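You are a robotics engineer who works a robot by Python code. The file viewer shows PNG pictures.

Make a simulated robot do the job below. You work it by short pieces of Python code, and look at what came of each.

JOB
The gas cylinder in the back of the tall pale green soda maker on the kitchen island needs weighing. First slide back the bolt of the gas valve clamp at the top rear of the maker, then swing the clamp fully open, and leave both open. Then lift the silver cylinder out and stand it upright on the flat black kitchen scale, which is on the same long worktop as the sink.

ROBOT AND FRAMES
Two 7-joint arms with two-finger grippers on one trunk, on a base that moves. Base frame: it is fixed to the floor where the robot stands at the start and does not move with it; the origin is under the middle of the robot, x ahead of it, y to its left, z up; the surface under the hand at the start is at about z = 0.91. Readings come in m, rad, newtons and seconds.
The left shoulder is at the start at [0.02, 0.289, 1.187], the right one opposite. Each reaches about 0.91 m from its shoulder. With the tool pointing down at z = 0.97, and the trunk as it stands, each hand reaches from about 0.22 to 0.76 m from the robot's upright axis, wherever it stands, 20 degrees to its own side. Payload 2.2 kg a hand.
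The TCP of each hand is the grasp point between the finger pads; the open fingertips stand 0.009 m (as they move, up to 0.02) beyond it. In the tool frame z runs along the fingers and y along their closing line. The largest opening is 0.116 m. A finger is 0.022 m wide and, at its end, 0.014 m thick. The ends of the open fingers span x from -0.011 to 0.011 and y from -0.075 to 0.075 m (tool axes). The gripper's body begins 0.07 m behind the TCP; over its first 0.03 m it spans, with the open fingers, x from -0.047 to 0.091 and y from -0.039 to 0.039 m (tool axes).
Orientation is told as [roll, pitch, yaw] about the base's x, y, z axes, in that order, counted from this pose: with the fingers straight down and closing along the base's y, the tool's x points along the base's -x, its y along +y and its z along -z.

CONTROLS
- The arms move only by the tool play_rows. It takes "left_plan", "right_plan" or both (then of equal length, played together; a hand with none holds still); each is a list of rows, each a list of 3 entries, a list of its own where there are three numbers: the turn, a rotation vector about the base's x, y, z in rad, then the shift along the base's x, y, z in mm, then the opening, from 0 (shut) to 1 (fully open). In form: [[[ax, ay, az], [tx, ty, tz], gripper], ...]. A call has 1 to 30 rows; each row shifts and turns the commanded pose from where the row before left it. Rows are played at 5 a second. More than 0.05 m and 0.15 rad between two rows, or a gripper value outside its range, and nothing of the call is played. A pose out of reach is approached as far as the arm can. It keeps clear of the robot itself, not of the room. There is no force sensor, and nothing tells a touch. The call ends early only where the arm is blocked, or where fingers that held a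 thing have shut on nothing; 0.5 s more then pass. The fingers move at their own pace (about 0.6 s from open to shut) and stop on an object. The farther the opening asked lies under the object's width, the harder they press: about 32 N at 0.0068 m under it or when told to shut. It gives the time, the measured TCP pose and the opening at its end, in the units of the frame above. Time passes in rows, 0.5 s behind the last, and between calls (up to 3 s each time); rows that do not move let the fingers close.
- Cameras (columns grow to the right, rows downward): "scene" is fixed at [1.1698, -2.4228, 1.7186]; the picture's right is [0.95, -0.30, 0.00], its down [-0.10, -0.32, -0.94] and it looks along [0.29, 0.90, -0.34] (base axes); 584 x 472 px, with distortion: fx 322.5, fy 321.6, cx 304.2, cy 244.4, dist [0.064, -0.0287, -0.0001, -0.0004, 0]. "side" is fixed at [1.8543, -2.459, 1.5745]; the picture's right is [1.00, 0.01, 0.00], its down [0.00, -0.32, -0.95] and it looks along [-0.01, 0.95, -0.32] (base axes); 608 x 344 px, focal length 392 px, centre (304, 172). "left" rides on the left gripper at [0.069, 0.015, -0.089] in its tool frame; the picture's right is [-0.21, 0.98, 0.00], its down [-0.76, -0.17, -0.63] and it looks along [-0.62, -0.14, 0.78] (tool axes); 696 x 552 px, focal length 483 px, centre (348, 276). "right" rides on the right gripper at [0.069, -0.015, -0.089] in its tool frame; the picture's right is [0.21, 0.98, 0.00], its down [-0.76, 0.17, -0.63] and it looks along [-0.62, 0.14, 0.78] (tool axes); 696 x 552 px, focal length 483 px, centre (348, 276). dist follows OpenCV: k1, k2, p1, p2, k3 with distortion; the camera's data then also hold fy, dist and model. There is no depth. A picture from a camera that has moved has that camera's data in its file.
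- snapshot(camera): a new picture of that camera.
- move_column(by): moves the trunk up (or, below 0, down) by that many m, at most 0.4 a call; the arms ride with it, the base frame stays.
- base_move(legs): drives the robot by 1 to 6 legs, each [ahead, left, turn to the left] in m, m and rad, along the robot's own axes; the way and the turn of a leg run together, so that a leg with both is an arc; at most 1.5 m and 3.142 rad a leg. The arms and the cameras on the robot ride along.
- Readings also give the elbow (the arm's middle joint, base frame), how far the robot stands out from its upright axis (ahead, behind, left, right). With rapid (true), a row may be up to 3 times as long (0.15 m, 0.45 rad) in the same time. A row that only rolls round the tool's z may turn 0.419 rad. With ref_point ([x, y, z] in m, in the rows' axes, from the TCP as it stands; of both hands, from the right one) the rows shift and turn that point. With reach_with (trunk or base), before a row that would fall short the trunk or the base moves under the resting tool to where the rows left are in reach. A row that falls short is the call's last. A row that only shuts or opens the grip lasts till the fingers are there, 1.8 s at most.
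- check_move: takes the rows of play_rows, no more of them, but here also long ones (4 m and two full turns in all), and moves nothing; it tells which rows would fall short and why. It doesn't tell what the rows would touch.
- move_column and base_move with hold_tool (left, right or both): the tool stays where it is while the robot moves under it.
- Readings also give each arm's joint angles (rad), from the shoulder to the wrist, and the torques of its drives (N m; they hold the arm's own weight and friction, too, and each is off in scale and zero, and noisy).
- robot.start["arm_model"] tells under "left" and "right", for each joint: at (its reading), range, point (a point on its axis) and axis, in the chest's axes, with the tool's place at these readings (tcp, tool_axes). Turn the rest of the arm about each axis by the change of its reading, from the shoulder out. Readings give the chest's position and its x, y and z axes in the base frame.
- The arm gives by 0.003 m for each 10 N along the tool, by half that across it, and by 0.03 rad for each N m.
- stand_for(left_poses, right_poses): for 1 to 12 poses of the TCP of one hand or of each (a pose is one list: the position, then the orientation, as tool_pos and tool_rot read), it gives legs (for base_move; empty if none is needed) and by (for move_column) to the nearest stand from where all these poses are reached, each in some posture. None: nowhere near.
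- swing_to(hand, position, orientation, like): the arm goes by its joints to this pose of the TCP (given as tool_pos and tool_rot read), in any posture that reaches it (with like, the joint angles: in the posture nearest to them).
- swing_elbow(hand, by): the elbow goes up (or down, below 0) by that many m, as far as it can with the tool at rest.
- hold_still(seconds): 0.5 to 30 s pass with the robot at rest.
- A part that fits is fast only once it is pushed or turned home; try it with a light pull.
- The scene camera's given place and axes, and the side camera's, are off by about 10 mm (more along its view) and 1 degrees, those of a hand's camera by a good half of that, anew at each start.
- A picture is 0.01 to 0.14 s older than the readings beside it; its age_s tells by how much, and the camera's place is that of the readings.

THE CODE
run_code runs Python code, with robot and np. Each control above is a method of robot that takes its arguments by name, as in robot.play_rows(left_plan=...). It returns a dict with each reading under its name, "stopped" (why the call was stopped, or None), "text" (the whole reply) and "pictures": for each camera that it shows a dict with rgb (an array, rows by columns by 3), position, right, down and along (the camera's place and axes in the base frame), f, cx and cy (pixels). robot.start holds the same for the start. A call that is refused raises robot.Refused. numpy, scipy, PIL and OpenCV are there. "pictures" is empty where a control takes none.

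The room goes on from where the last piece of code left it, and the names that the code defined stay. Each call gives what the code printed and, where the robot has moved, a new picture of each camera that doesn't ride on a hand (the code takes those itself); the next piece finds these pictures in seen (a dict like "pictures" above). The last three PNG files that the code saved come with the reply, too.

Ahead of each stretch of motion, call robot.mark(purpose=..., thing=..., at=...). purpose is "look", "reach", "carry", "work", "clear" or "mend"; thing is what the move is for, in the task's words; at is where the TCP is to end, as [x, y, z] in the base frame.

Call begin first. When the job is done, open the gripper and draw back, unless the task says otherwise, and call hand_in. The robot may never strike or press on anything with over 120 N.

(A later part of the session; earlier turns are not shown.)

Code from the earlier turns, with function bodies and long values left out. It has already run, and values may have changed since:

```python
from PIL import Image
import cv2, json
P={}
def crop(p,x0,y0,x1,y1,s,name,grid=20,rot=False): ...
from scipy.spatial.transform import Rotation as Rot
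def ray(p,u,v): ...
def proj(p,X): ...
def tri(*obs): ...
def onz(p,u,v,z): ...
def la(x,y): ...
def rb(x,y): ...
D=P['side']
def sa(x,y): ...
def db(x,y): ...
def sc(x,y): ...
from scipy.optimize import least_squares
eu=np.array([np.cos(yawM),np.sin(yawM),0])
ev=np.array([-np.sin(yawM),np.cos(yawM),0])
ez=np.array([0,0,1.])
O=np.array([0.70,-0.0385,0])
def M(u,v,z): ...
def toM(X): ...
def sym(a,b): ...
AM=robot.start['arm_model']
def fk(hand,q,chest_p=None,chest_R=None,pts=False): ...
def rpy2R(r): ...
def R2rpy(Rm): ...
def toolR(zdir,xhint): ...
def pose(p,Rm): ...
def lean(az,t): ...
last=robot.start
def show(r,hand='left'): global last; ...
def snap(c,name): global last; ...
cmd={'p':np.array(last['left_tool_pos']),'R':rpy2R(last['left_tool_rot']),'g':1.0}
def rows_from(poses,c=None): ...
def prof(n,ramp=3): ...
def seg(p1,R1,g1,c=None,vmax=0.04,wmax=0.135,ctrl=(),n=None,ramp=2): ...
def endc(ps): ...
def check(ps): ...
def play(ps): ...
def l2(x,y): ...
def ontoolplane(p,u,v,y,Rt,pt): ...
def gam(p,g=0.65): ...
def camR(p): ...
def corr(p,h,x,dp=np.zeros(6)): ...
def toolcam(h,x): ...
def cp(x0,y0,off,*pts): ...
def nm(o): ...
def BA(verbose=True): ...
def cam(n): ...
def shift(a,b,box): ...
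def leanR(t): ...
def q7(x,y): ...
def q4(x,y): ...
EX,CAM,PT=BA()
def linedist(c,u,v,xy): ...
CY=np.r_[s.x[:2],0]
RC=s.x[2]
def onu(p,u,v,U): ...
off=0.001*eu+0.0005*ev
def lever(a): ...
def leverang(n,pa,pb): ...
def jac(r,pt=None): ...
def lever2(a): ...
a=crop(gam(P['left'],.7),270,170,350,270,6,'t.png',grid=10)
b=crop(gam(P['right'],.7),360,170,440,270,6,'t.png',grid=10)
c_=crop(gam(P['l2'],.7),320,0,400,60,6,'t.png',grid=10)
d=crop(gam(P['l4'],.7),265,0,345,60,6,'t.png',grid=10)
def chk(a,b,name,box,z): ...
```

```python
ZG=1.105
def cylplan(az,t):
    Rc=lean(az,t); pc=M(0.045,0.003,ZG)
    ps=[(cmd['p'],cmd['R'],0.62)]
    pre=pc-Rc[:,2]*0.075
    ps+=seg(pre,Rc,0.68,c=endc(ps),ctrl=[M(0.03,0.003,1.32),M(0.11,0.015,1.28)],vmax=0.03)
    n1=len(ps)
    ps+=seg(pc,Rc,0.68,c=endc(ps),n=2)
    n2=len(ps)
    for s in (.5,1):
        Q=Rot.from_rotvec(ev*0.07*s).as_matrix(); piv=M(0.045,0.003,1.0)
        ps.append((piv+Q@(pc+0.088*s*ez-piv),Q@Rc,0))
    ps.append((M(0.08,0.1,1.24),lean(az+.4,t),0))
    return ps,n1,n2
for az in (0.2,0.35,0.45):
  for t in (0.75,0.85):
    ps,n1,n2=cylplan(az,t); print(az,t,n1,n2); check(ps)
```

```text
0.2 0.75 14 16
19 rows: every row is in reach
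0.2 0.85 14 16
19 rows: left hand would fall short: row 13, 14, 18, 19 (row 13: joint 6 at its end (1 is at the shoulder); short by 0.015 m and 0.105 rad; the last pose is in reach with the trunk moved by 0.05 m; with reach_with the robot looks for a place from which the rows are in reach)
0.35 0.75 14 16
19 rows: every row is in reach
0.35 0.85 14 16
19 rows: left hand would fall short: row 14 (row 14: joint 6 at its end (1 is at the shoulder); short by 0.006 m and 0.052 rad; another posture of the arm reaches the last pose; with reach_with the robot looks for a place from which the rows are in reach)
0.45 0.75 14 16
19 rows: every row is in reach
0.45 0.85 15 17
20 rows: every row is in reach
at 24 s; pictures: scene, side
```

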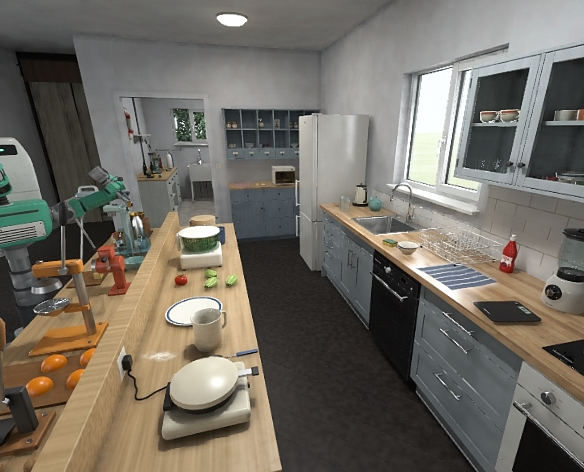

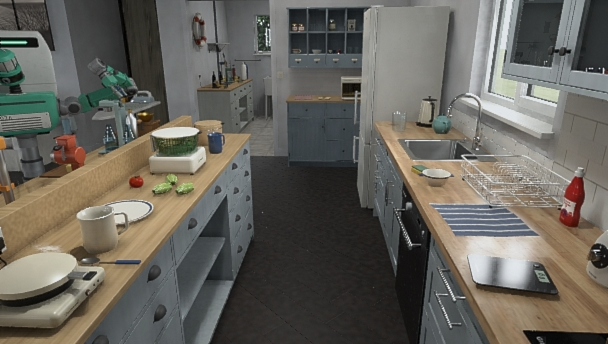

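```python
def gpts(w):
    tilt=-0.142+(w-0.0418)*6.6; yt=w/2+max(0,tilt)*0.022; zt=0.019
    f=[]
    for s in (-1,1):
        for l in np.linspace(0,0.085,18):
            for x in (-.012,0,.012):
                for th in (0,.007,.015+(.004 if l>.035 else 0)):
                    f.append([x,s*(yt-l*np.sin(tilt)+th),zt-l*np.cos(tilt)])
    b=[[x,y,z] for x in np.linspace(-.047,.091,15) for y in np.linspace(-.039,.039,9) for z in (-.07,-.085,-.1,-.13)]
    return np.array(f),np.array(b)
def sdbox(Q,lo,hi):
    lo=np.array(lo);hi=np.array(hi); d=np.maximum(lo-Q,Q-hi); return np.linalg.norm(np.maximum(d,0),axis=1)+np.minimum(d.max(1),0)
BOX={'column':([-.06,-.035,.91],[-.004,.041,1.235]),'head':([-.14,-.035,1.19],[-.025,.041,1.248]),'lever':([-.003,-.014,1.195],[.013,.02,1.283]),'cap':([.005,-.017,1.222],[.032,.023,1.261]),
 'bolt':([0,-.06,1.19],[.022,-.017,1.236]),'bottle':([.05,-.185,.91],[.125,-.105,1.05]),'bneck':([.07,-.165,.91],[.11,-.125,1.13]),'bottle1':([-.05,-.185,.91],[.04,-.105,1.13]),'divider':([.15,-1,.9],[.23,.55,1.05]),'grinder':([-.13,.25,.9],[.05,.45,1.12])}
def sdcyl(Q):
    rr=np.hypot(Q[:,0]-.045,Q[:,1]-.003); prof_=np.array([[.03,z] for z in np.linspace(.93,1.128,60)]+[[.03-.0175*s,1.128+.032*s] for s in np.linspace(0,1,12)]+[[.012,z] for z in np.linspace(1.16,1.188,10)]+[[x,1.188] for x in (0,.006)])
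    d=np.hypot(rr[:,None]-prof_[:,0],Q[:,2][:,None]-prof_[:,1]).min(1); ins=(Q[:,2]<1.188)&(rr<np.interp(Q[:,2],[1.128,1.16],[.03,.012])); return np.where(ins,-d,d)
MB=np.c_[eu,ev,ez]
def clear(ps,cyl=True):
    for i,(p,Rm,g) in enumerate(ps):
        o=[]
        for A in gpts(max(g*.114,0.035)):
            Q=((A@Rm.T+p)-O)@MB; d={k:sdbox(Q,*v).min() for k,v in BOX.items()}
            if cyl: d['cyl']=sdcyl(Q).min()
            o.append([(k,round(float(v)*1000)) for k,v in sorted(d.items(),key=lambda t:t[1])[:2]])
        print(i,toM(p),round(g,2),o)
AZ,TL=0.33,0.79
Rc=lean(AZ,TL); pc=M(0.045,0.003,1.107)-off; pre=pc-Rc[:,2]*0.065
ps0=[(cmd['p'],cmd['R'],0.55)]
ps1=seg(pre,Rc,0.68,c=endc(ps0),ctrl=[M(0.03,0.003,1.31),M(0.11,0.012,1.27)],vmax=0.03)
ps2=seg(pc,Rc,0.68,c=endc(ps1),vmax=.018)
clear(ps0+ps1+ps2); check(ps0+ps1+ps2)
```

```text
0 [-0.0005  0.0025  1.2798] 0.55 [[('cap', 11), ('lever', 14)], [('head', 59), ('lever', 66)]]
1 [0.005  0.0027 1.2841] 0.55 [[('cap', 11), ('lever', 14)], [('lever', 66), ('head', 67)]]
2 [0.0179 0.0034 1.289 ] 0.56 [[('cap', 13), ('lever', 15)], [('lever', 65), ('head', 79)]]
3 [0.035  0.0048 1.2881] 0.58 [[('cap', 14), ('lever', 19)], [('lever', 61), ('cap', 84)]]
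4 [0.0509 0.0065 1.2814] 0.59 [[('cap', 18), ('lever', 28)], [('lever', 55), ('cap', 78)]]
5 [0.0643 0.0083 1.2706] 0.6 [[('cap', 25), ('lever', 39)], [('lever', 50), ('cap', 72)]]
6 [0.075 0.01  1.257] 0.61 [[('cap', 32), ('bolt', 47)], [('lever', 45), ('cap', 65)]]
7 [0.0827 0.0115 1.2416] 0.62 [[('cap', 37), ('cyl', 47)], [('lever', 44), ('cap', 56)]]
8 [0.0879 0.013  1.2251] 0.63 [[('cyl', 39), ('cap', 41)], [('lever', 49), ('cap', 49)]]
9 [0.0907 0.0143 1.208 ] 0.64 [[('cyl', 36), ('cap', 47)], [('cap', 47), ('lever', 57)]]
10 [0.0916 0.0154 1.1907] 0.65 [[('cyl', 35), ('cap', 54)], [('cap', 50), ('lever', 68)]]
11 [0.0907 0.0164 1.1734] 0.67 [[('cyl', 33), ('lever', 62)], [('cap', 58), ('lever', 77)]]
12 [0.0889 0.0171 1.1596] 0.68 [[('cyl', 27), ('column', 59)], [('cap', 65), ('cyl', 72)]]
13 [0.0877 0.0175 1.1527] 0.68 [[('cyl', 24), ('column', 57)], [('cap', 68), ('cyl', 69)]]
14 [0.0837 0.0161 1.1486] 0.68 [[('cyl', 20), ('column', 53)], [('cyl', 63), ('cap', 63)]]
15 [0.0758 0.0134 1.1403] 0.68 [[('cyl', 14), ('column', 45)], [('cyl', 51), ('cap', 55)]]
16 [0.0658 0.01   1.1299] 0.68 [[('cyl', 10), ('column', 34)], [('cyl', 36), ('cap', 46)]]
17 [0.0559 0.0066 1.1195] 0.68 [[('cyl', 9), ('column', 24)], [('cyl', 21), ('cap', 40)]]
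18 [0.048  0.0039 1.1112] 0.68 [[('cyl', 8), ('column', 16)], [('cyl', 10), ('cap', 38)]]
19 [0.044  0.0025 1.107 ] 0.68 [[('cyl', 8), ('column', 12)], [('cyl', 4), ('cap', 39)]]
20 rows: every row is in reach
at 24 s; pictures: scene, side
```

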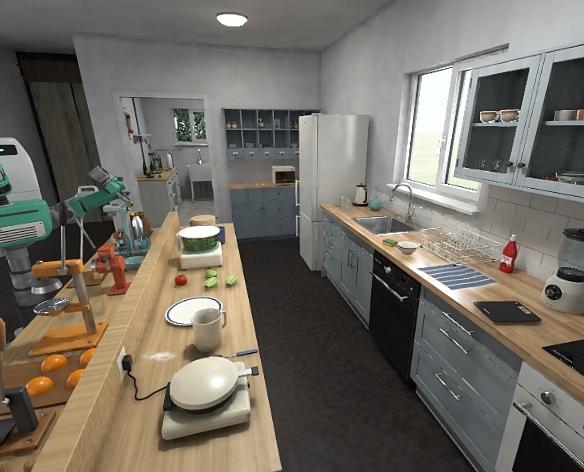

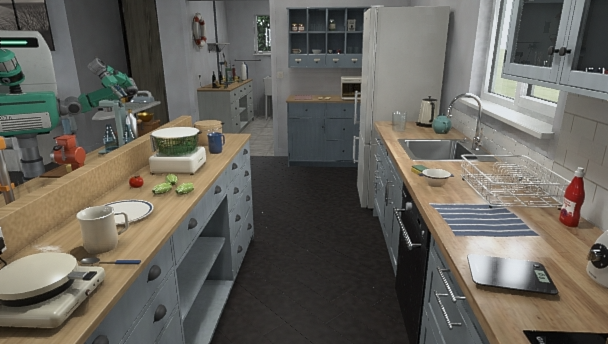

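```python
robot.mark(purpose='clear',thing='gas valve clamp',at=cmd['p'].tolist())
r=play(ps0)
p=snap('left','l12')
a=shift('l11','l12',(275,148,410,215)); b=shift('l11','l12',(362,485,448,525)); print('cap',a,'gaz',b)
if a[2]>0.6 and abs(a[1]-b[1])<12:
    robot.mark(purpose='reach',thing='silver gas cylinder',at=pc.tolist())
    r=play(ps1)
    p=snap('left','l13')
```

```text
t 24.6 stopped: None
  left_tool_pos [0.703, -0.0365, 1.2805]
  left_tool_rot [0.002, 0.645, 3.087]
  left_gripper_width 0.0622
  left_joint angles [2.939, 1.33, 0.899, 2.084, -1.693, -2.007, -1.728]
  left_joint torques [9.67, -21.32, 11.15, -4.23, -0.64, 0.13, 0.01]
  left_elbow [0.6127, 0.2653, 1.2903]
  robot x, y, heading [0.0371, -0.0215, -1.004]
  stands out [0.523, 0.302, 0.716, 0.397]
  chest position [0.0458, -0.023, 1.1858]
  M [0.0029 0.0022 1.2805]
  err mm [ 3.3156 -0.5235  0.7192] rot [-0.0013  0.0053  0.0042]
cap (-4, -7, 0.75) gaz (-3, -16, 0.8)
t 27.7 stopped: None
  left_tool_pos [0.7917, -0.0256, 1.1538]
  left_tool_rot [-0.002, -0.793, -2.868]
  left_gripper_width 0.0772
  left_joint angles [2.491, 1.114, 0.368, 0.953, -0.443, -2.005, -2.136]
  left_joint torques [15.73, -24.18, 10.46, -4.33, 0.7, -0.33, -0.05]
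  left_elbow [0.6341, 0.1817, 1.3053]
  robot x, y, heading [0.037, -0.0216, -1.004]
  stands out [0.523, 0.301, 0.83, 0.397]
  chest position [0.0467, -0.0249, 1.1854]
  M [0.0908 0.0184 1.1538]
  err mm [3.1291 0.7271 1.0501] rot [0.0005 0.0033 0.0022]
at 28 s; pictures: scene, side, l12.png, l13.png
```

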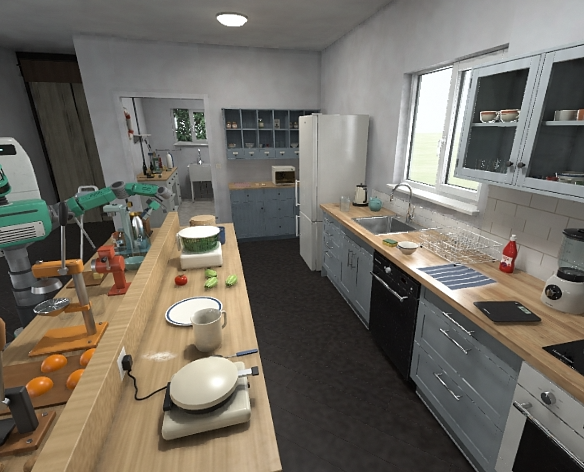

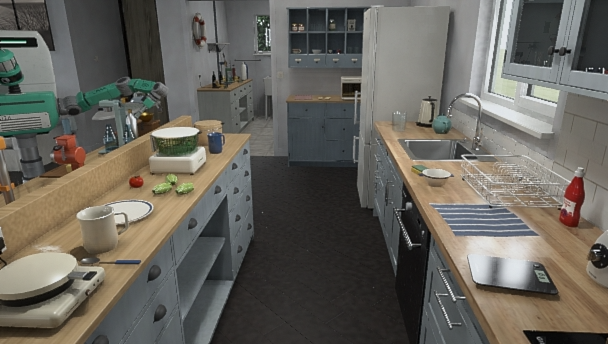

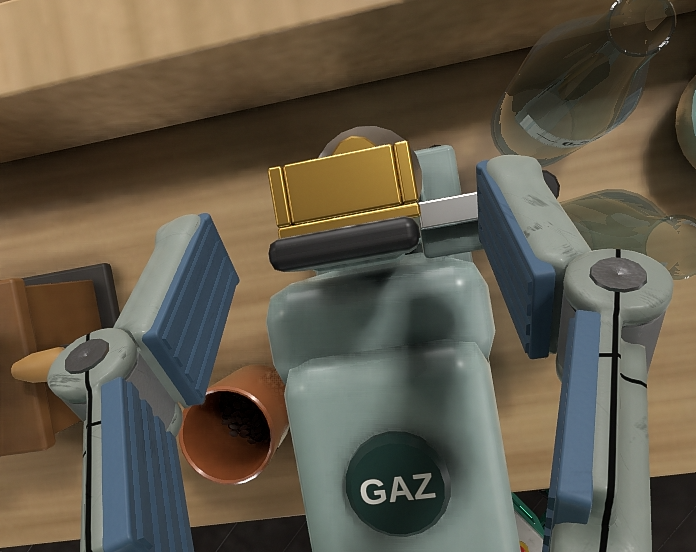

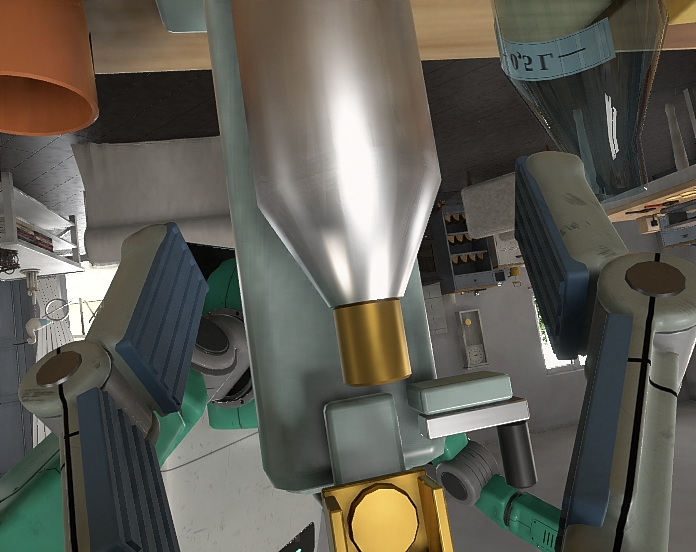

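```python
CAM['l13']=cam('l13'); c=CAM['l13']
sil13=[('l13',232,5),('l13',256,195),('l13',411,5),('l13',439,170)]
print([np.round(linedist(c,u,v,CY[:2]),4) for n,u,v in sil13])
print('shoulder',linedist(c,258,205,CY[:2]),linedist(c,441,180,CY[:2]),'valve',linedist(c,335,309,CY[:2]),linedist(c,400,298,CY[:2]),linedist(c,344,381,CY[:2]),linedist(c,411,374,CY[:2]))
s=least_squares(lambda x:[linedist(c,u,v,x[:2])[0]-RC for n,u,v in sil13],CY[:2]); print(toM(np.r_[s.x,0]),s.fun,toM(c['pt']),toM(cmd['p']))
Hh=M(0.0015,0.003,1.197)
for a in (80,85,90):
    Q=Rot.from_rotvec(-ev*np.radians(a)).as_matrix(); print(a,[proj(c,Hh+Q@(M(.0306,v,z)-Hh)).round() for v in (.0226,-.0165) for z in (1.173,1.1925)])
print(leverang('l12',(408,141.5),(268,168)),proj(cam('l12'),PT['gaz']))
crop(gam(P['l13'],.8),290,370,550,552,4,'a.png')
```

```text
[array([0.0306, 1.0558]), array([0.031 , 1.1198]), array([0.0278, 1.0657]), array([0.0277, 1.1208])]
shoulder (np.float64(0.030792553316658585), np.float64(1.1230769914241265)) (np.float64(0.027787751433637844), np.float64(1.1240535020076565)) valve (np.float64(0.01139800184588649), np.float64(1.158568025827725)) (np.float64(0.009374827400139271), np.float64(1.1581705960012854)) (np.float64(0.011841426496169493), np.float64(1.1810571264224778)) (np.float64(0.009055710669144476), np.float64(1.1819020307503858))
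[0.0439 0.0043 0.    ] [-0.0002  0.0002  0.     -0.    ] [0.0883 0.018  1.1525] [0.0877 0.0175 1.1527]
80 [array([331., 507.]), array([324., 498.]), array([443., 481.]), array([425., 476.])]
85 [array([331., 512.]), array([323., 498.]), array([442., 487.]), array([423., 476.])]
90 [array([331., 516.]), array([323., 497.]), array([440., 491.]), array([421., 476.])]
(np.float64(83.0982327652014), np.float64(-0.0007563904054165699), array([-0. , -0.2,  0. ,  0.2])) [396.8028 488.2833]
at 28 s; pictures: a.png
```

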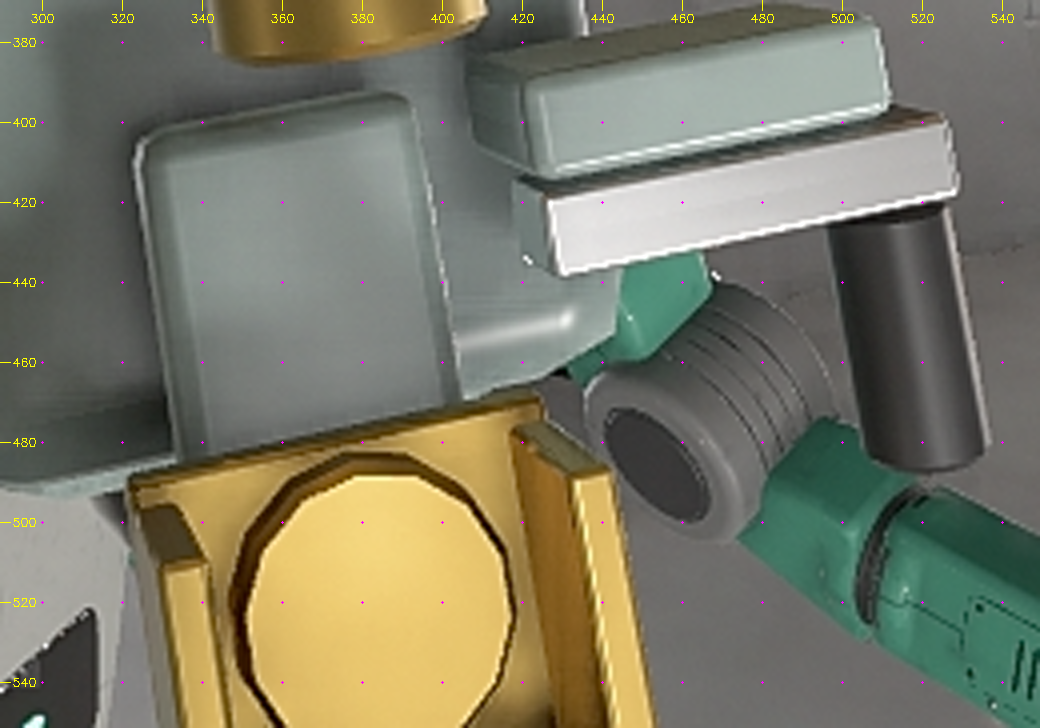

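```python
pc=M(0.043,0.003,1.104)
robot.mark(purpose='reach',thing='silver gas cylinder',at=pc.tolist())
ps=seg(pc,Rc,0.68,vmax=.018); ps.append((pc,Rc,0.68)); ps.append((pc,Rc,0.0))
r=play(ps); r_grip=r
p=snap('left','l14')
```

```text
t 30.4 stopped: None
  left_tool_pos [0.7454, -0.038, 1.1049]
  left_tool_rot [-0.004, -0.795, -2.867]
  left_gripper_width 0.0573
  left_joint angles [2.634, 1.239, 0.311, 1.265, -0.522, -1.822, -2.009]
  left_joint torques [13.21, -26.36, 12.87, -3.32, 0.78, -0.17, 0.02]
  left_elbow [0.6327, 0.2227, 1.2849]
  robot x, y, heading [0.037, -0.0216, -1.004]
  stands out [0.523, 0.301, 0.783, 0.397]
  chest position [0.0464, -0.0247, 1.1854]
  M [0.0453 0.0032 1.1049]
  err mm [2.2975 0.0839 0.9   ] rot [0.0014 0.0056 0.0017]
at 30 s; pictures: scene, side, l14.png
```

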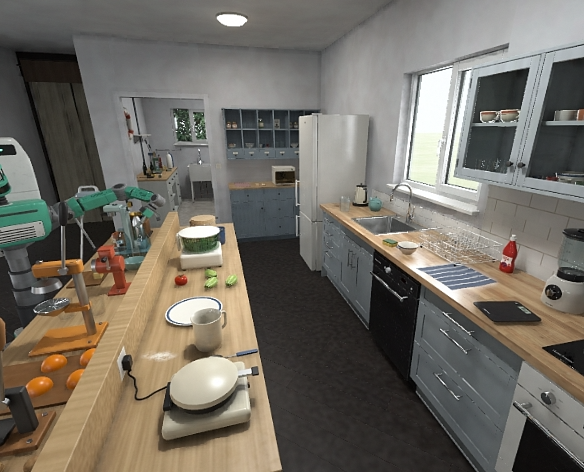

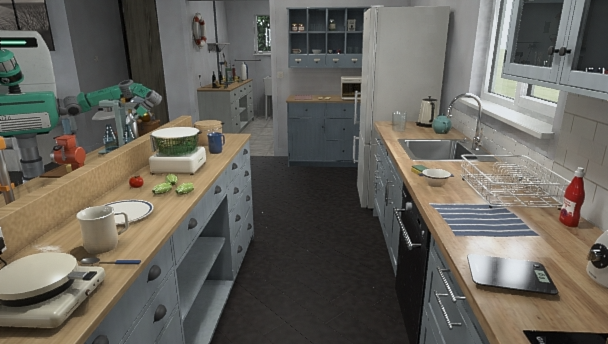

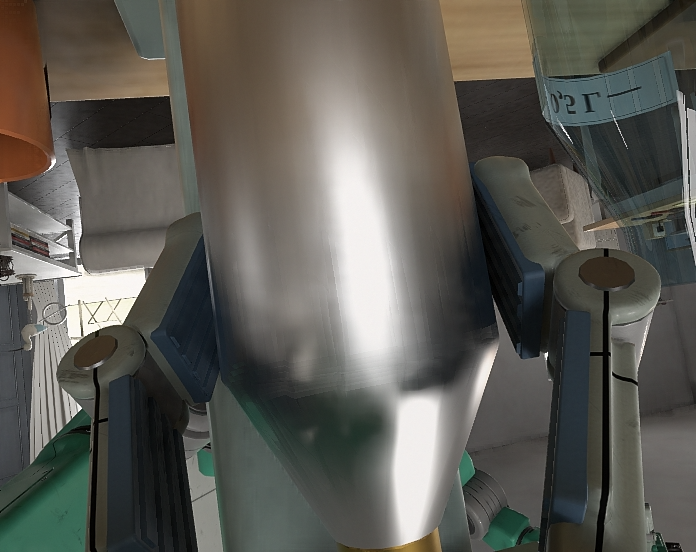

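```python
piv=M(0.043,0.003,1.0)
def lift(s):
    Q=Rot.from_rotvec(ev*0.08*s**1.4).as_matrix(); return (piv+Q@(pc+0.097*s*ez-piv),Q@Rc,0.0)
ps=[lift(s) for s in prof(9,2)]
rr=check(ps)
if 'every row is in reach' in rr['text']:
    robot.mark(purpose='carry',thing='silver gas cylinder',at=ps[-1][0].tolist())
    r=play(ps)
    p=snap('left','l15')
    print('slip',shift('l14','l15',(330,520,450,551)))
    crop(snap('scene','s15'),95,175,175,265,12,'a.png',grid=10)
```

```text
9 rows: every row is in reach
t 33.4 stopped: None
  left_tool_pos [0.7615, -0.0393, 1.1988]
  left_tool_rot [-0.038, -0.859, -2.838]
  left_gripper_width 0.0573
  left_joint angles [2.635, 0.81, -0.218, 1.033, 0.026, -1.995, -2.325]
  left_joint torques [18.88, -26.1, 9.17, -9.15, 1.4, -1.53, 0.01]
  left_elbow [0.6016, 0.1384, 1.385]
  robot x, y, heading [0.037, -0.0216, -1.004]
  stands out [0.524, 0.301, 0.808, 0.396]
  chest position [0.0488, -0.0247, 1.1858]
  M [0.0614 0.0029 1.1988]
  err mm [ 2.3635 -0.253  -1.5571] rot [ 0.0007 -0.0064  0.0056]
slip (0, -2, 0.98)
at 33 s; pictures: scene, side, l15.png, s15.png, a.png
```

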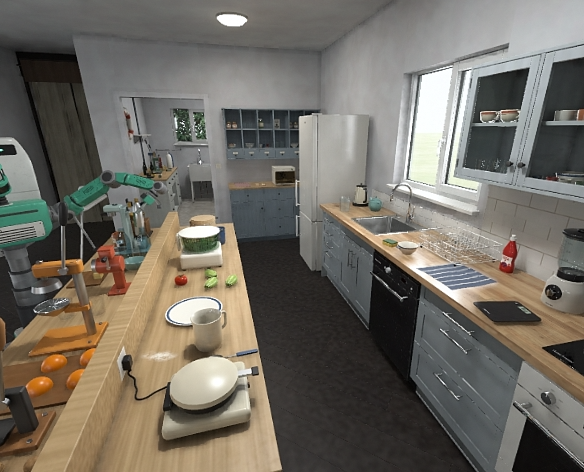

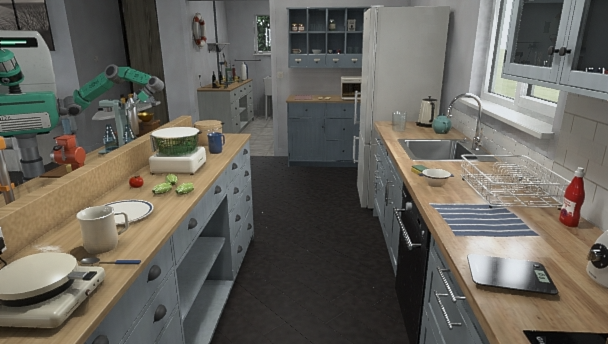

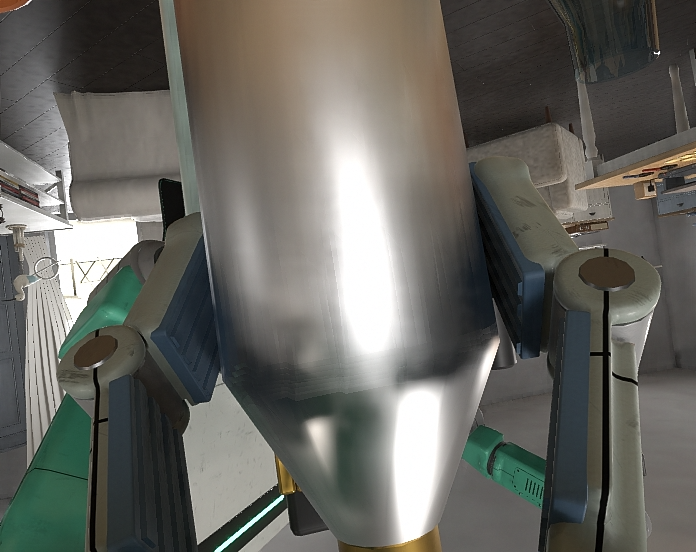

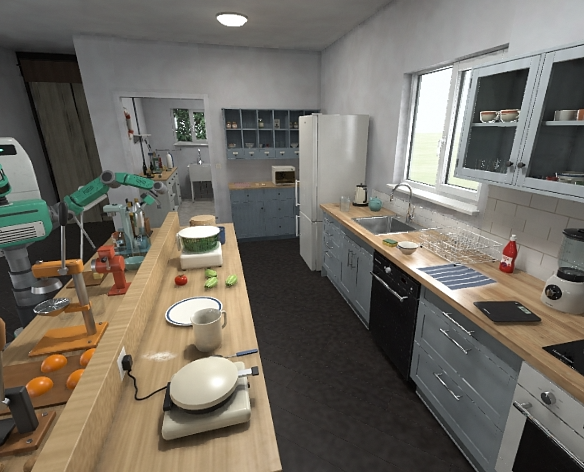

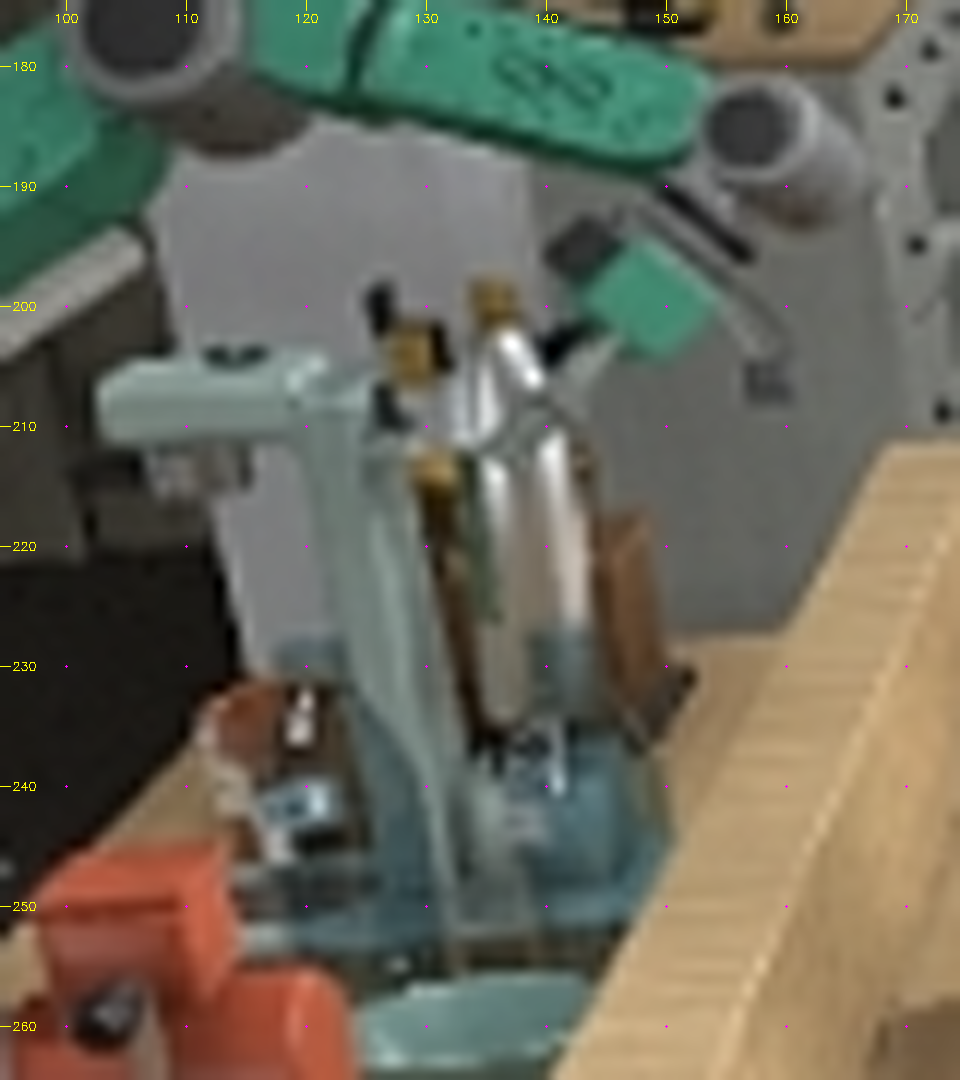

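```python
def projN(p,X):
    d=X-p['position']; zz=d@p['along']; x=d@p['right']/zz; y=d@p['down']/zz
    ok=(zz>0)&(abs(x)<1.1)&(abs(y)<1)
    if 'dist' in p:
        k1,k2=p['dist'][:2]; r2=x*x+y*y; s=1+k1*r2+k2*r2*r2; x=x*s;y=y*s
    return np.where(ok,p['cx']+p['f']*x,-9),np.where(ok,p['cy']+p.get('fy',p['f'])*y,-9)
def floormap(p,z=0,xr=(-1.5,3),yr=(-1,3.2),res=100):
    xs=np.arange(*xr,1/res); ys=np.arange(yr[1],yr[0],-1/res); XX,YY=np.meshgrid(xs,ys)
    u,v=projN(p,np.dstack([XX,YY,XX*0+z])); im=cv2.remap(gam(p,.7)['rgb'],u.astype(np.float32),v.astype(np.float32),cv2.INTER_LINEAR)
    px=lambda x,y:(int((x-xr[0])*res),int((yr[1]-y)*res))
    cv2.polylines(im,[np.array([px(.38,-1),px(.47,.56),px(1.41,.5),px(1.32,-1)])],False,(255,255,0),1)
    for q in [(0.04,0),(0.08,.7),(.4,1.03),(1.0,1.0),(1.6,.97),(1.93,.6)]: cv2.circle(im,px(*q),int(.33*res),(255,0,0),1)
    return im
pr=snap('right','r15')
ims=[floormap(c) for c in (P['scene'],P['side'],CAM['left'],CAM['l2'],CAM['l7'],cam('l15'))]
Image.fromarray(np.vstack([np.hstack(ims[:3]),np.hstack(ims[3:])])).save('a.png')
crop(gam(P['s15'],.6),0,150,130,350,6,'b.png')
```

```text
at 33 s; pictures: r15.png, a.png, b.png
```

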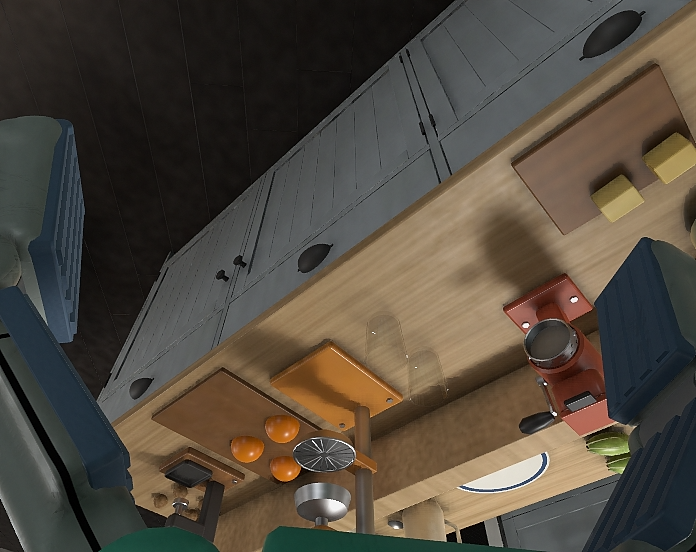

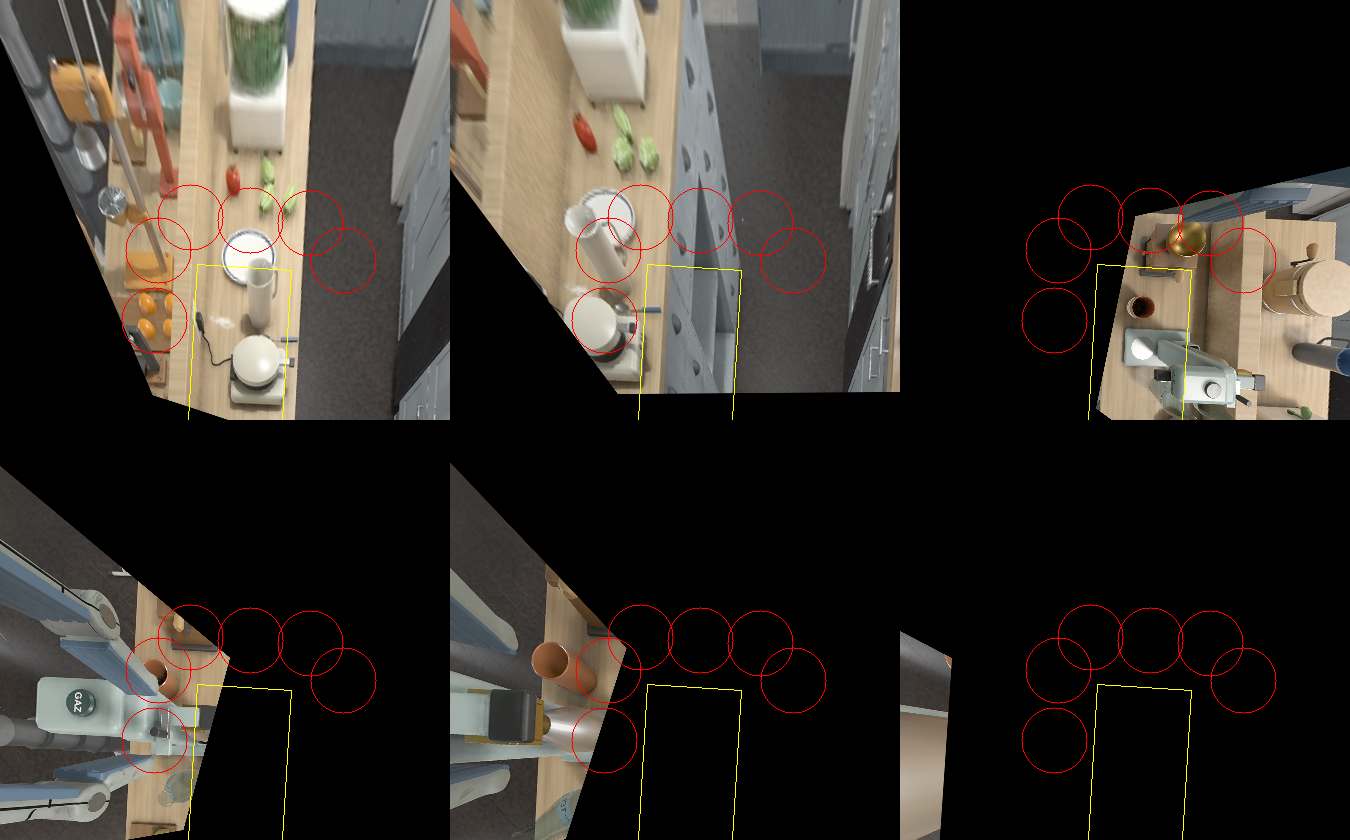

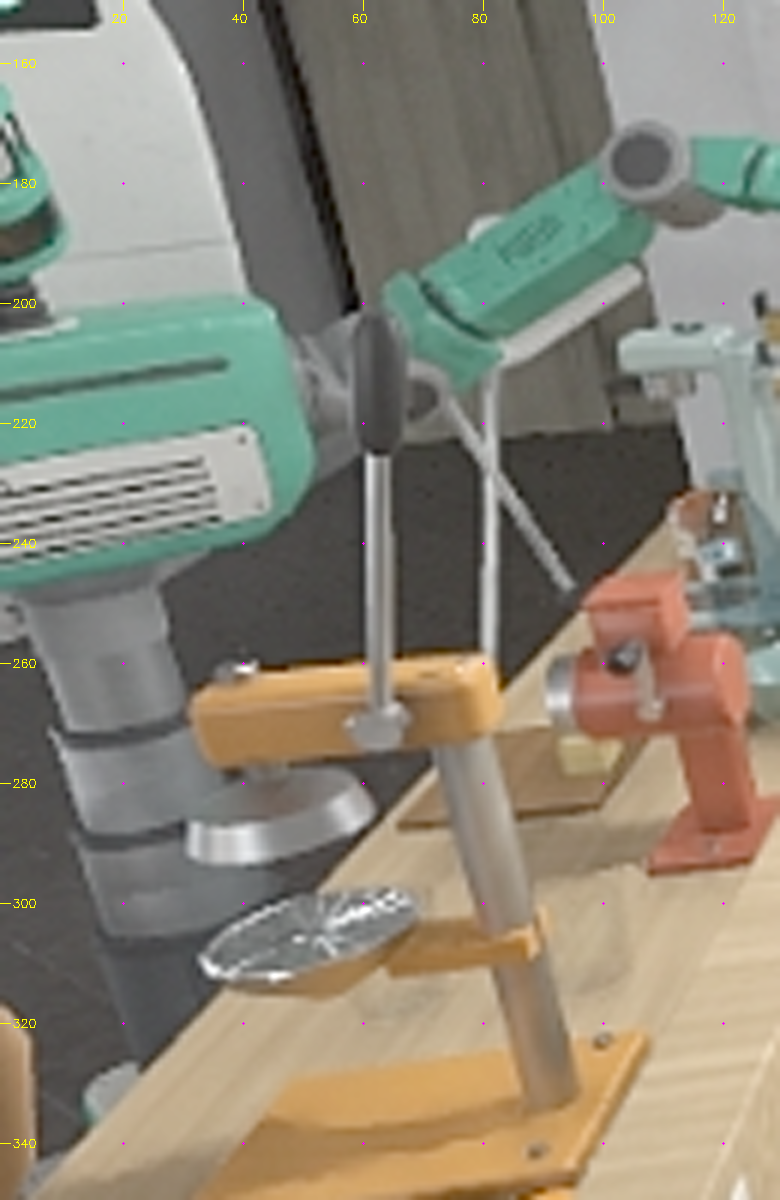

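```python
def Rcyl(d): return Rot.from_rotvec(ez*d).as_matrix()@Rc
for d,tp in [(0.9,M(-0.08,0.15,1.36)),(1.2,M(-0.08,0.15,1.36)),(1.5,M(-0.08,0.15,1.36)),(1.2,M(-0.14,0.17,1.35)),(1.6,M(-0.14,0.17,1.35)),(2.0,M(-0.14,0.17,1.35)),(1.6,M(-0.14,0.17,1.28))]:
    ps=seg(tp,Rcyl(d),0,ctrl=[M(0.085,0.06,1.25),M(0.05,0.15,1.33)],vmax=.03,wmax=.11)
    print(d,tp); check(ps)
print(robot.stand_for(left_poses=[pose(np.array([2.45,-1.43,1.10]),Rcyl(2.0)),pose(np.array([2.45,-1.43,1.2]),Rcyl(2.0))])['text'])
print('grinder bowl',tri((CAM['left'],594,171),(D,145,113.5)), toM(tri((CAM['left'],594,171),(D,145-3.3,113.5-3.2))[0]))
```

```text
0.9 [0.6291 0.116  1.36  ]
12 rows: every row is in reach
1.2 [0.6291 0.116  1.36  ]
13 rows: every row is in reach
1.5 [0.6291 0.116  1.36  ]
16 rows: every row is in reach
1.2 [0.5704 0.1396 1.35  ]
14 rows: every row is in reach
1.6 [0.5704 0.1396 1.35  ]
17 rows: every row is in reach
2.0 [0.5704 0.1396 1.35  ]
20 rows: every row is in reach
1.6 [0.5704 0.1396 1.28  ]
17 rows: every row is in reach
legs: None
by: None
grinder bowl (array([0.6865, 0.3432, 1.0728]), [array([0.8, 1.2]), array([-0.2,  0.1])]) [-0.0514  0.3678  1.098 ]
at 33 s; pictures: scene, side
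```

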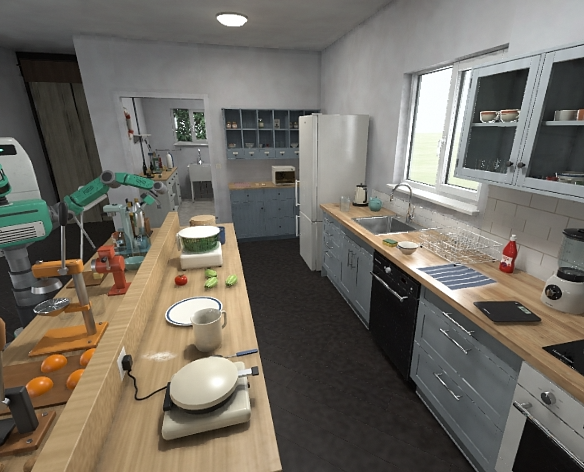

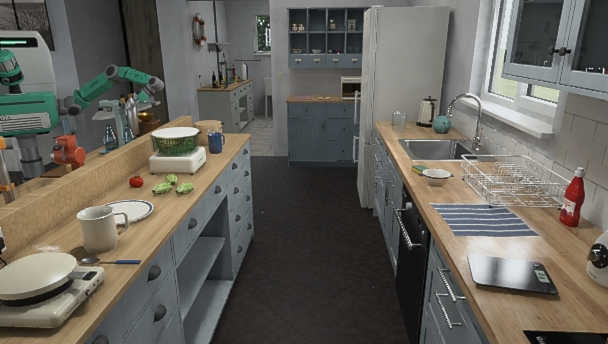

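```python
RNG=np.array(AM['left']['range'])
def simik(q,ps,cpos,cR,sub=4):
    q=np.array(q,float); out=[]; p_,R_=fk('left',q,cpos,cR)
    for (p1,R1,g) in ps:
        for it in range(12):
            p0,R_0=fk('left',q,cpos,cR); e=np.r_[p1-p0,Rot.from_matrix(R1@R_0.T).as_rotvec()]
            J=np.zeros((6,7))
            for i in range(7):
                q2=q.copy();q2[i]+=1e-5; p2,R2=fk('left',q2,cpos,cR); J[:3,i]=(p2-p0)/1e-5; J[3:,i]=Rot.from_matrix(R2@R_0.T).as_rotvec()/1e-5
            dq=np.linalg.pinv(J)@e*0.4
            bad=((q+dq)<RNG[:,0])|((q+dq)>RNG[:,1])
            if bad.any():
                J[:,bad]=0; dq=np.linalg.pinv(J,1e-3)@e*0.4
            q=np.clip(q+dq,RNG[:,0],RNG[:,1])
        out.append((q.copy(),fk('left',q,cpos,cR,True)[2]))
    return out
cpos=np.array(last['chest position']); cR=np.array(last['chest axes']).T
o=simik([2.939, 1.33, 0.899, 2.084, -1.693, -2.007, -1.728],ps1,cpos,cR); print('test',o[-1][0],o[-1][1][3],'was [0.6341, 0.1817, 1.3053]')
for d in (1.3,1.7):
    tp=M(-0.125,0.165,1.335)
    psC=seg(tp,Rcyl(d),0,ctrl=[M(0.085,0.06,1.25),M(0.05,0.15,1.33)],vmax=.028,wmax=.11)
    o=simik(last['left_joint angles'],psC,cpos,cR)
    cylT=np.array([Rc.T@(rr*(np.cos(a)*eu+np.sin(a)*ev)+z*ez) for z,rr in [(-.177,.03),(-.12,.03),(-.06,.03),(-.02,.03),(.02,.03),(.04,.02),(.055,.011),(.078,.011)] for a in np.arange(0,6.28,.4)])
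    for (p_,R_,g),(q,jp) in zip(psC,o):
        A=np.vstack([cylT,*gpts(.059)]); Q=((A@R_.T+p_)-O)@MB; dd={k:sdbox(Q,*v).min() for k,v in BOX.items()}
        print(toM(p_),q.round(2),jp[3],[(k,round(float(v)*1000)) for k,v in sorted(dd.items(),key=lambda t:t[1])[:2]])
```

```text
test [ 2.4696  1.1406  0.4494  0.9717 -0.489  -2.0071 -2.097 ] [0.6424 0.1883 1.2949] was [0.6341, 0.1817, 1.3053]
[0.0621 0.0106 1.207 ] [ 2.65  0.82 -0.23  1.02  0.04 -2.   -2.3 ] [0.6058 0.1437 1.3854] [('cap', 2), ('bolt', 18)]
[0.0659 0.0262 1.2206] [ 2.72  0.83 -0.29  1.03  0.06 -1.99 -2.24] [0.6001 0.1603 1.391 ] [('cap', 6), ('lever', 22)]
[0.0663 0.0461 1.238 ] [ 2.83  0.83 -0.37  1.05  0.07 -1.97 -2.16] [0.5892 0.1827 1.4005] [('cap', 11), ('lever', 29)]
[0.0622 0.0657 1.2551] [ 2.95  0.82 -0.46  1.1   0.09 -1.94 -2.09] [0.5736 0.206  1.4122] [('cap', 23), ('column', 30)]
[0.0535 0.0845 1.2713] [ 2.97  0.68 -0.71  1.16  0.28 -1.92 -2.18] [0.5464 0.1909 1.4461] [('column', 34), ('cap', 35)]
[0.0405 0.1019 1.2862] [ 2.97  0.56 -0.91  1.24  0.42 -1.92 -2.24] [0.5203 0.1742 1.4723] [('column', 39), ('cap', 48)]
[0.0236 0.1173 1.2992] [ 2.97  0.45 -1.07  1.34  0.53 -1.91 -2.29] [0.4946 0.1585 1.4927] [('column', 48), ('head', 58)]
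[0.0036 0.1305 1.3101] [ 2.97  0.36 -1.2   1.44  0.61 -1.91 -2.32] [0.4691 0.1433 1.5089] [('column', 57), ('head', 62)]
[-0.0188  0.1414  1.3188] [ 2.97  0.26 -1.32  1.54  0.66 -1.9  -2.34] [0.4434 0.1284 1.5218] [('column', 69), ('head', 70)]
[-0.0428  0.15    1.3254] [ 2.97  0.18 -1.41  1.65  0.7  -1.89 -2.34] [0.4177 0.1135 1.5317] [('column', 77), ('grinder', 78)]
[-0.0679  0.1565  1.3301] [ 2.97  0.09 -1.5   1.75  0.73 -1.87 -2.34] [0.3918 0.0987 1.5389] [('grinder', 73), ('head', 85)]
[-0.0936  0.1613  1.3332] [ 2.97  0.01 -1.58  1.85  0.75 -1.85 -2.33] [0.3655 0.0841 1.5435] [('grinder', 70), ('head', 90)]
[-0.1145  0.164   1.3346] [ 2.97 -0.06 -1.64  1.93  0.75 -1.84 -2.31] [0.344  0.0723 1.5454] [('grinder', 68), ('head', 93)]
[-0.125  0.165  1.335] [ 2.97 -0.09 -1.68  1.96  0.76 -1.83 -2.3 ] [0.3332 0.0665 1.5458] [('grinder', 67), ('head', 95)]
[0.0614 0.0087 1.2054] [ 2.65  0.81 -0.23  1.03  0.04 -1.99 -2.3 ] [0.6059 0.143  1.3853] [('cap', 1), ('bolt', 16)]
[0.0648 0.0205 1.2156] [ 2.71  0.83 -0.28  1.04  0.06 -1.98 -2.24] [0.601  0.1577 1.3903] [('cap', 5), ('lever', 21)]
[0.0667 0.0354 1.2287] [ 2.8   0.83 -0.35  1.06  0.08 -1.95 -2.16] [0.5922 0.1769 1.3982] [('cap', 8), ('lever', 24)]
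[0.0658 0.0504 1.2418] [ 2.9   0.83 -0.43  1.1   0.1  -1.91 -2.09] [0.5802 0.1965 1.4077] [('cap', 13), ('column', 29)]
[0.0624 0.0652 1.2547] [ 2.97  0.76 -0.58  1.15  0.19 -1.87 -2.09] [0.5618 0.2016 1.4273] [('cap', 21), ('column', 30)]
[0.0563 0.0795 1.2671] [ 2.97  0.65 -0.77  1.21  0.35 -1.86 -2.15] [0.5393 0.1863 1.4538] [('cap', 32), ('column', 32)]
[0.0477 0.0932 1.2788] [ 2.97  0.55 -0.93  1.28  0.47 -1.84 -2.19] [0.5181 0.1728 1.4742] [('column', 36), ('cap', 41)]
[0.0367 0.1058 1.2896] [ 2.97  0.46 -1.06  1.35  0.57 -1.83 -2.21] [0.497  0.16   1.4909] [('column', 40), ('cap', 52)]
[0.0236 0.1173 1.2992] [ 2.97  0.38 -1.17  1.43  0.65 -1.82 -2.22] [0.476  0.1473 1.5049] [('column', 46), ('head', 57)]
[0.0087 0.1275 1.3077] [ 2.97  0.3  -1.26  1.52  0.71 -1.81 -2.22] [0.4547 0.1348 1.5165] [('column', 54), ('head', 60)]
[-0.0076  0.1364  1.3149] [ 2.97  0.23 -1.35  1.6   0.76 -1.8  -2.22] [0.4331 0.1221 1.5261] [('column', 62), ('head', 65)]
[-0.0251  0.1439  1.3208] [ 2.97  0.15 -1.43  1.69  0.8  -1.78 -2.2 ] [0.4112 0.1094 1.5337] [('column', 70), ('head', 71)]
[-0.0434  0.1502  1.3256] [ 2.97  0.08 -1.5   1.78  0.82 -1.76 -2.18] [0.3889 0.0966 1.5395] [('column', 77), ('grinder', 78)]
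[-0.0623  0.1553  1.3293] [ 2.97  0.01 -1.56  1.86  0.85 -1.73 -2.16] [0.3659 0.0836 1.5434] [('grinder', 74), ('column', 83)]
[-0.0816  0.1593  1.332 ] [ 2.97 -0.06 -1.62  1.94  0.86 -1.7  -2.13] [0.3424 0.0704 1.5454] [('grinder', 71), ('head', 87)]
[-0.1012  0.1624  1.3338] [ 2.96 -0.14 -1.68  2.02  0.87 -1.67 -2.09] [0.3186 0.0564 1.5452] [('grinder', 69), ('head', 91)]
[-0.1171  0.1643  1.3347] [ 2.96 -0.2  -1.73  2.07  0.87 -1.65 -2.05] [0.2998 0.044  1.5433] [('grinder', 68), ('head', 93)]
[-0.125  0.165  1.335] [ 2.95 -0.23 -1.75  2.1   0.87 -1.64 -2.04] [0.2906 0.0374 1.5417] [('grinder', 67), ('head', 95)]
at 33 s; pictures: none, as the robot has not moved
```

```python
tp=M(-0.08,0.16,1.335)
psC=seg(tp,Rcyl(1.5),0,ctrl=[M(0.115,0.04,1.24),M(0.06,0.16,1.33)],vmax=.028,wmax=.11)
o=[]
for (p_,R_,g) in psC:
    A=np.vstack([cylT,*gpts(.059)]); Q=((A@R_.T+p_)-O)@MB; dd={k:sdbox(Q,*v).min() for k,v in BOX.items()}
    o.append([(k,round(float(v)*1000)) for k,v in sorted(dd.items(),key=lambda t:t[1])[:1]][0])
print(o)
rr=check(psC)
if 'every row is in reach' in rr['text'] and min(v for k,v in o)>=3:
    robot.mark(purpose='carry',thing='silver gas cylinder',at=tp.tolist())
    r=play(psC)
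    p=snap('left','l16')
    print('slip',shift('l14','l16',(330,520,450,551)))
    crop(snap('side','d16'),80,50,180,160,9,'a.png',grid=10)
```

```text
[('cap', 5), ('cap', 14), ('cap', 20), ('cap', 24), ('cap', 32), ('cap', 39), ('cap', 47), ('column', 52), ('column', 57), ('column', 62), ('column', 69), ('column', 77), ('grinder', 74), ('grinder', 72), ('grinder', 71), ('grinder', 71)]
16 rows: every row is in reach
t 37.2 stopped: None
  left_tool_pos [0.6316, 0.1261, 1.3337]
  left_tool_rot [0.006, -0.784, -1.371]
  left_gripper_width 0.0573
  left_joint angles [2.875, -0.058, -1.707, 1.929, 0.918, -1.763, -2.173]
  left_joint torques [6.58, -13.95, -2.92, -11.37, 1.51, -1.09, -0.04]
  left_elbow [0.3565, 0.0455, 1.5381]
  robot x, y, heading [0.037, -0.0216, -1.004]
  stands out [0.524, 0.302, 0.687, 0.396]
  chest position [0.0476, -0.0241, 1.1864]
  M [-0.0781  0.1602  1.3337]
  err mm [ 1.8618  0.0908 -1.3   ] rot [ 0.0067 -0.003   0.0048]
slip (-18, -224, 0.91)
at 37 s; pictures: scene, side, l16.png, d16.png, a.png
```

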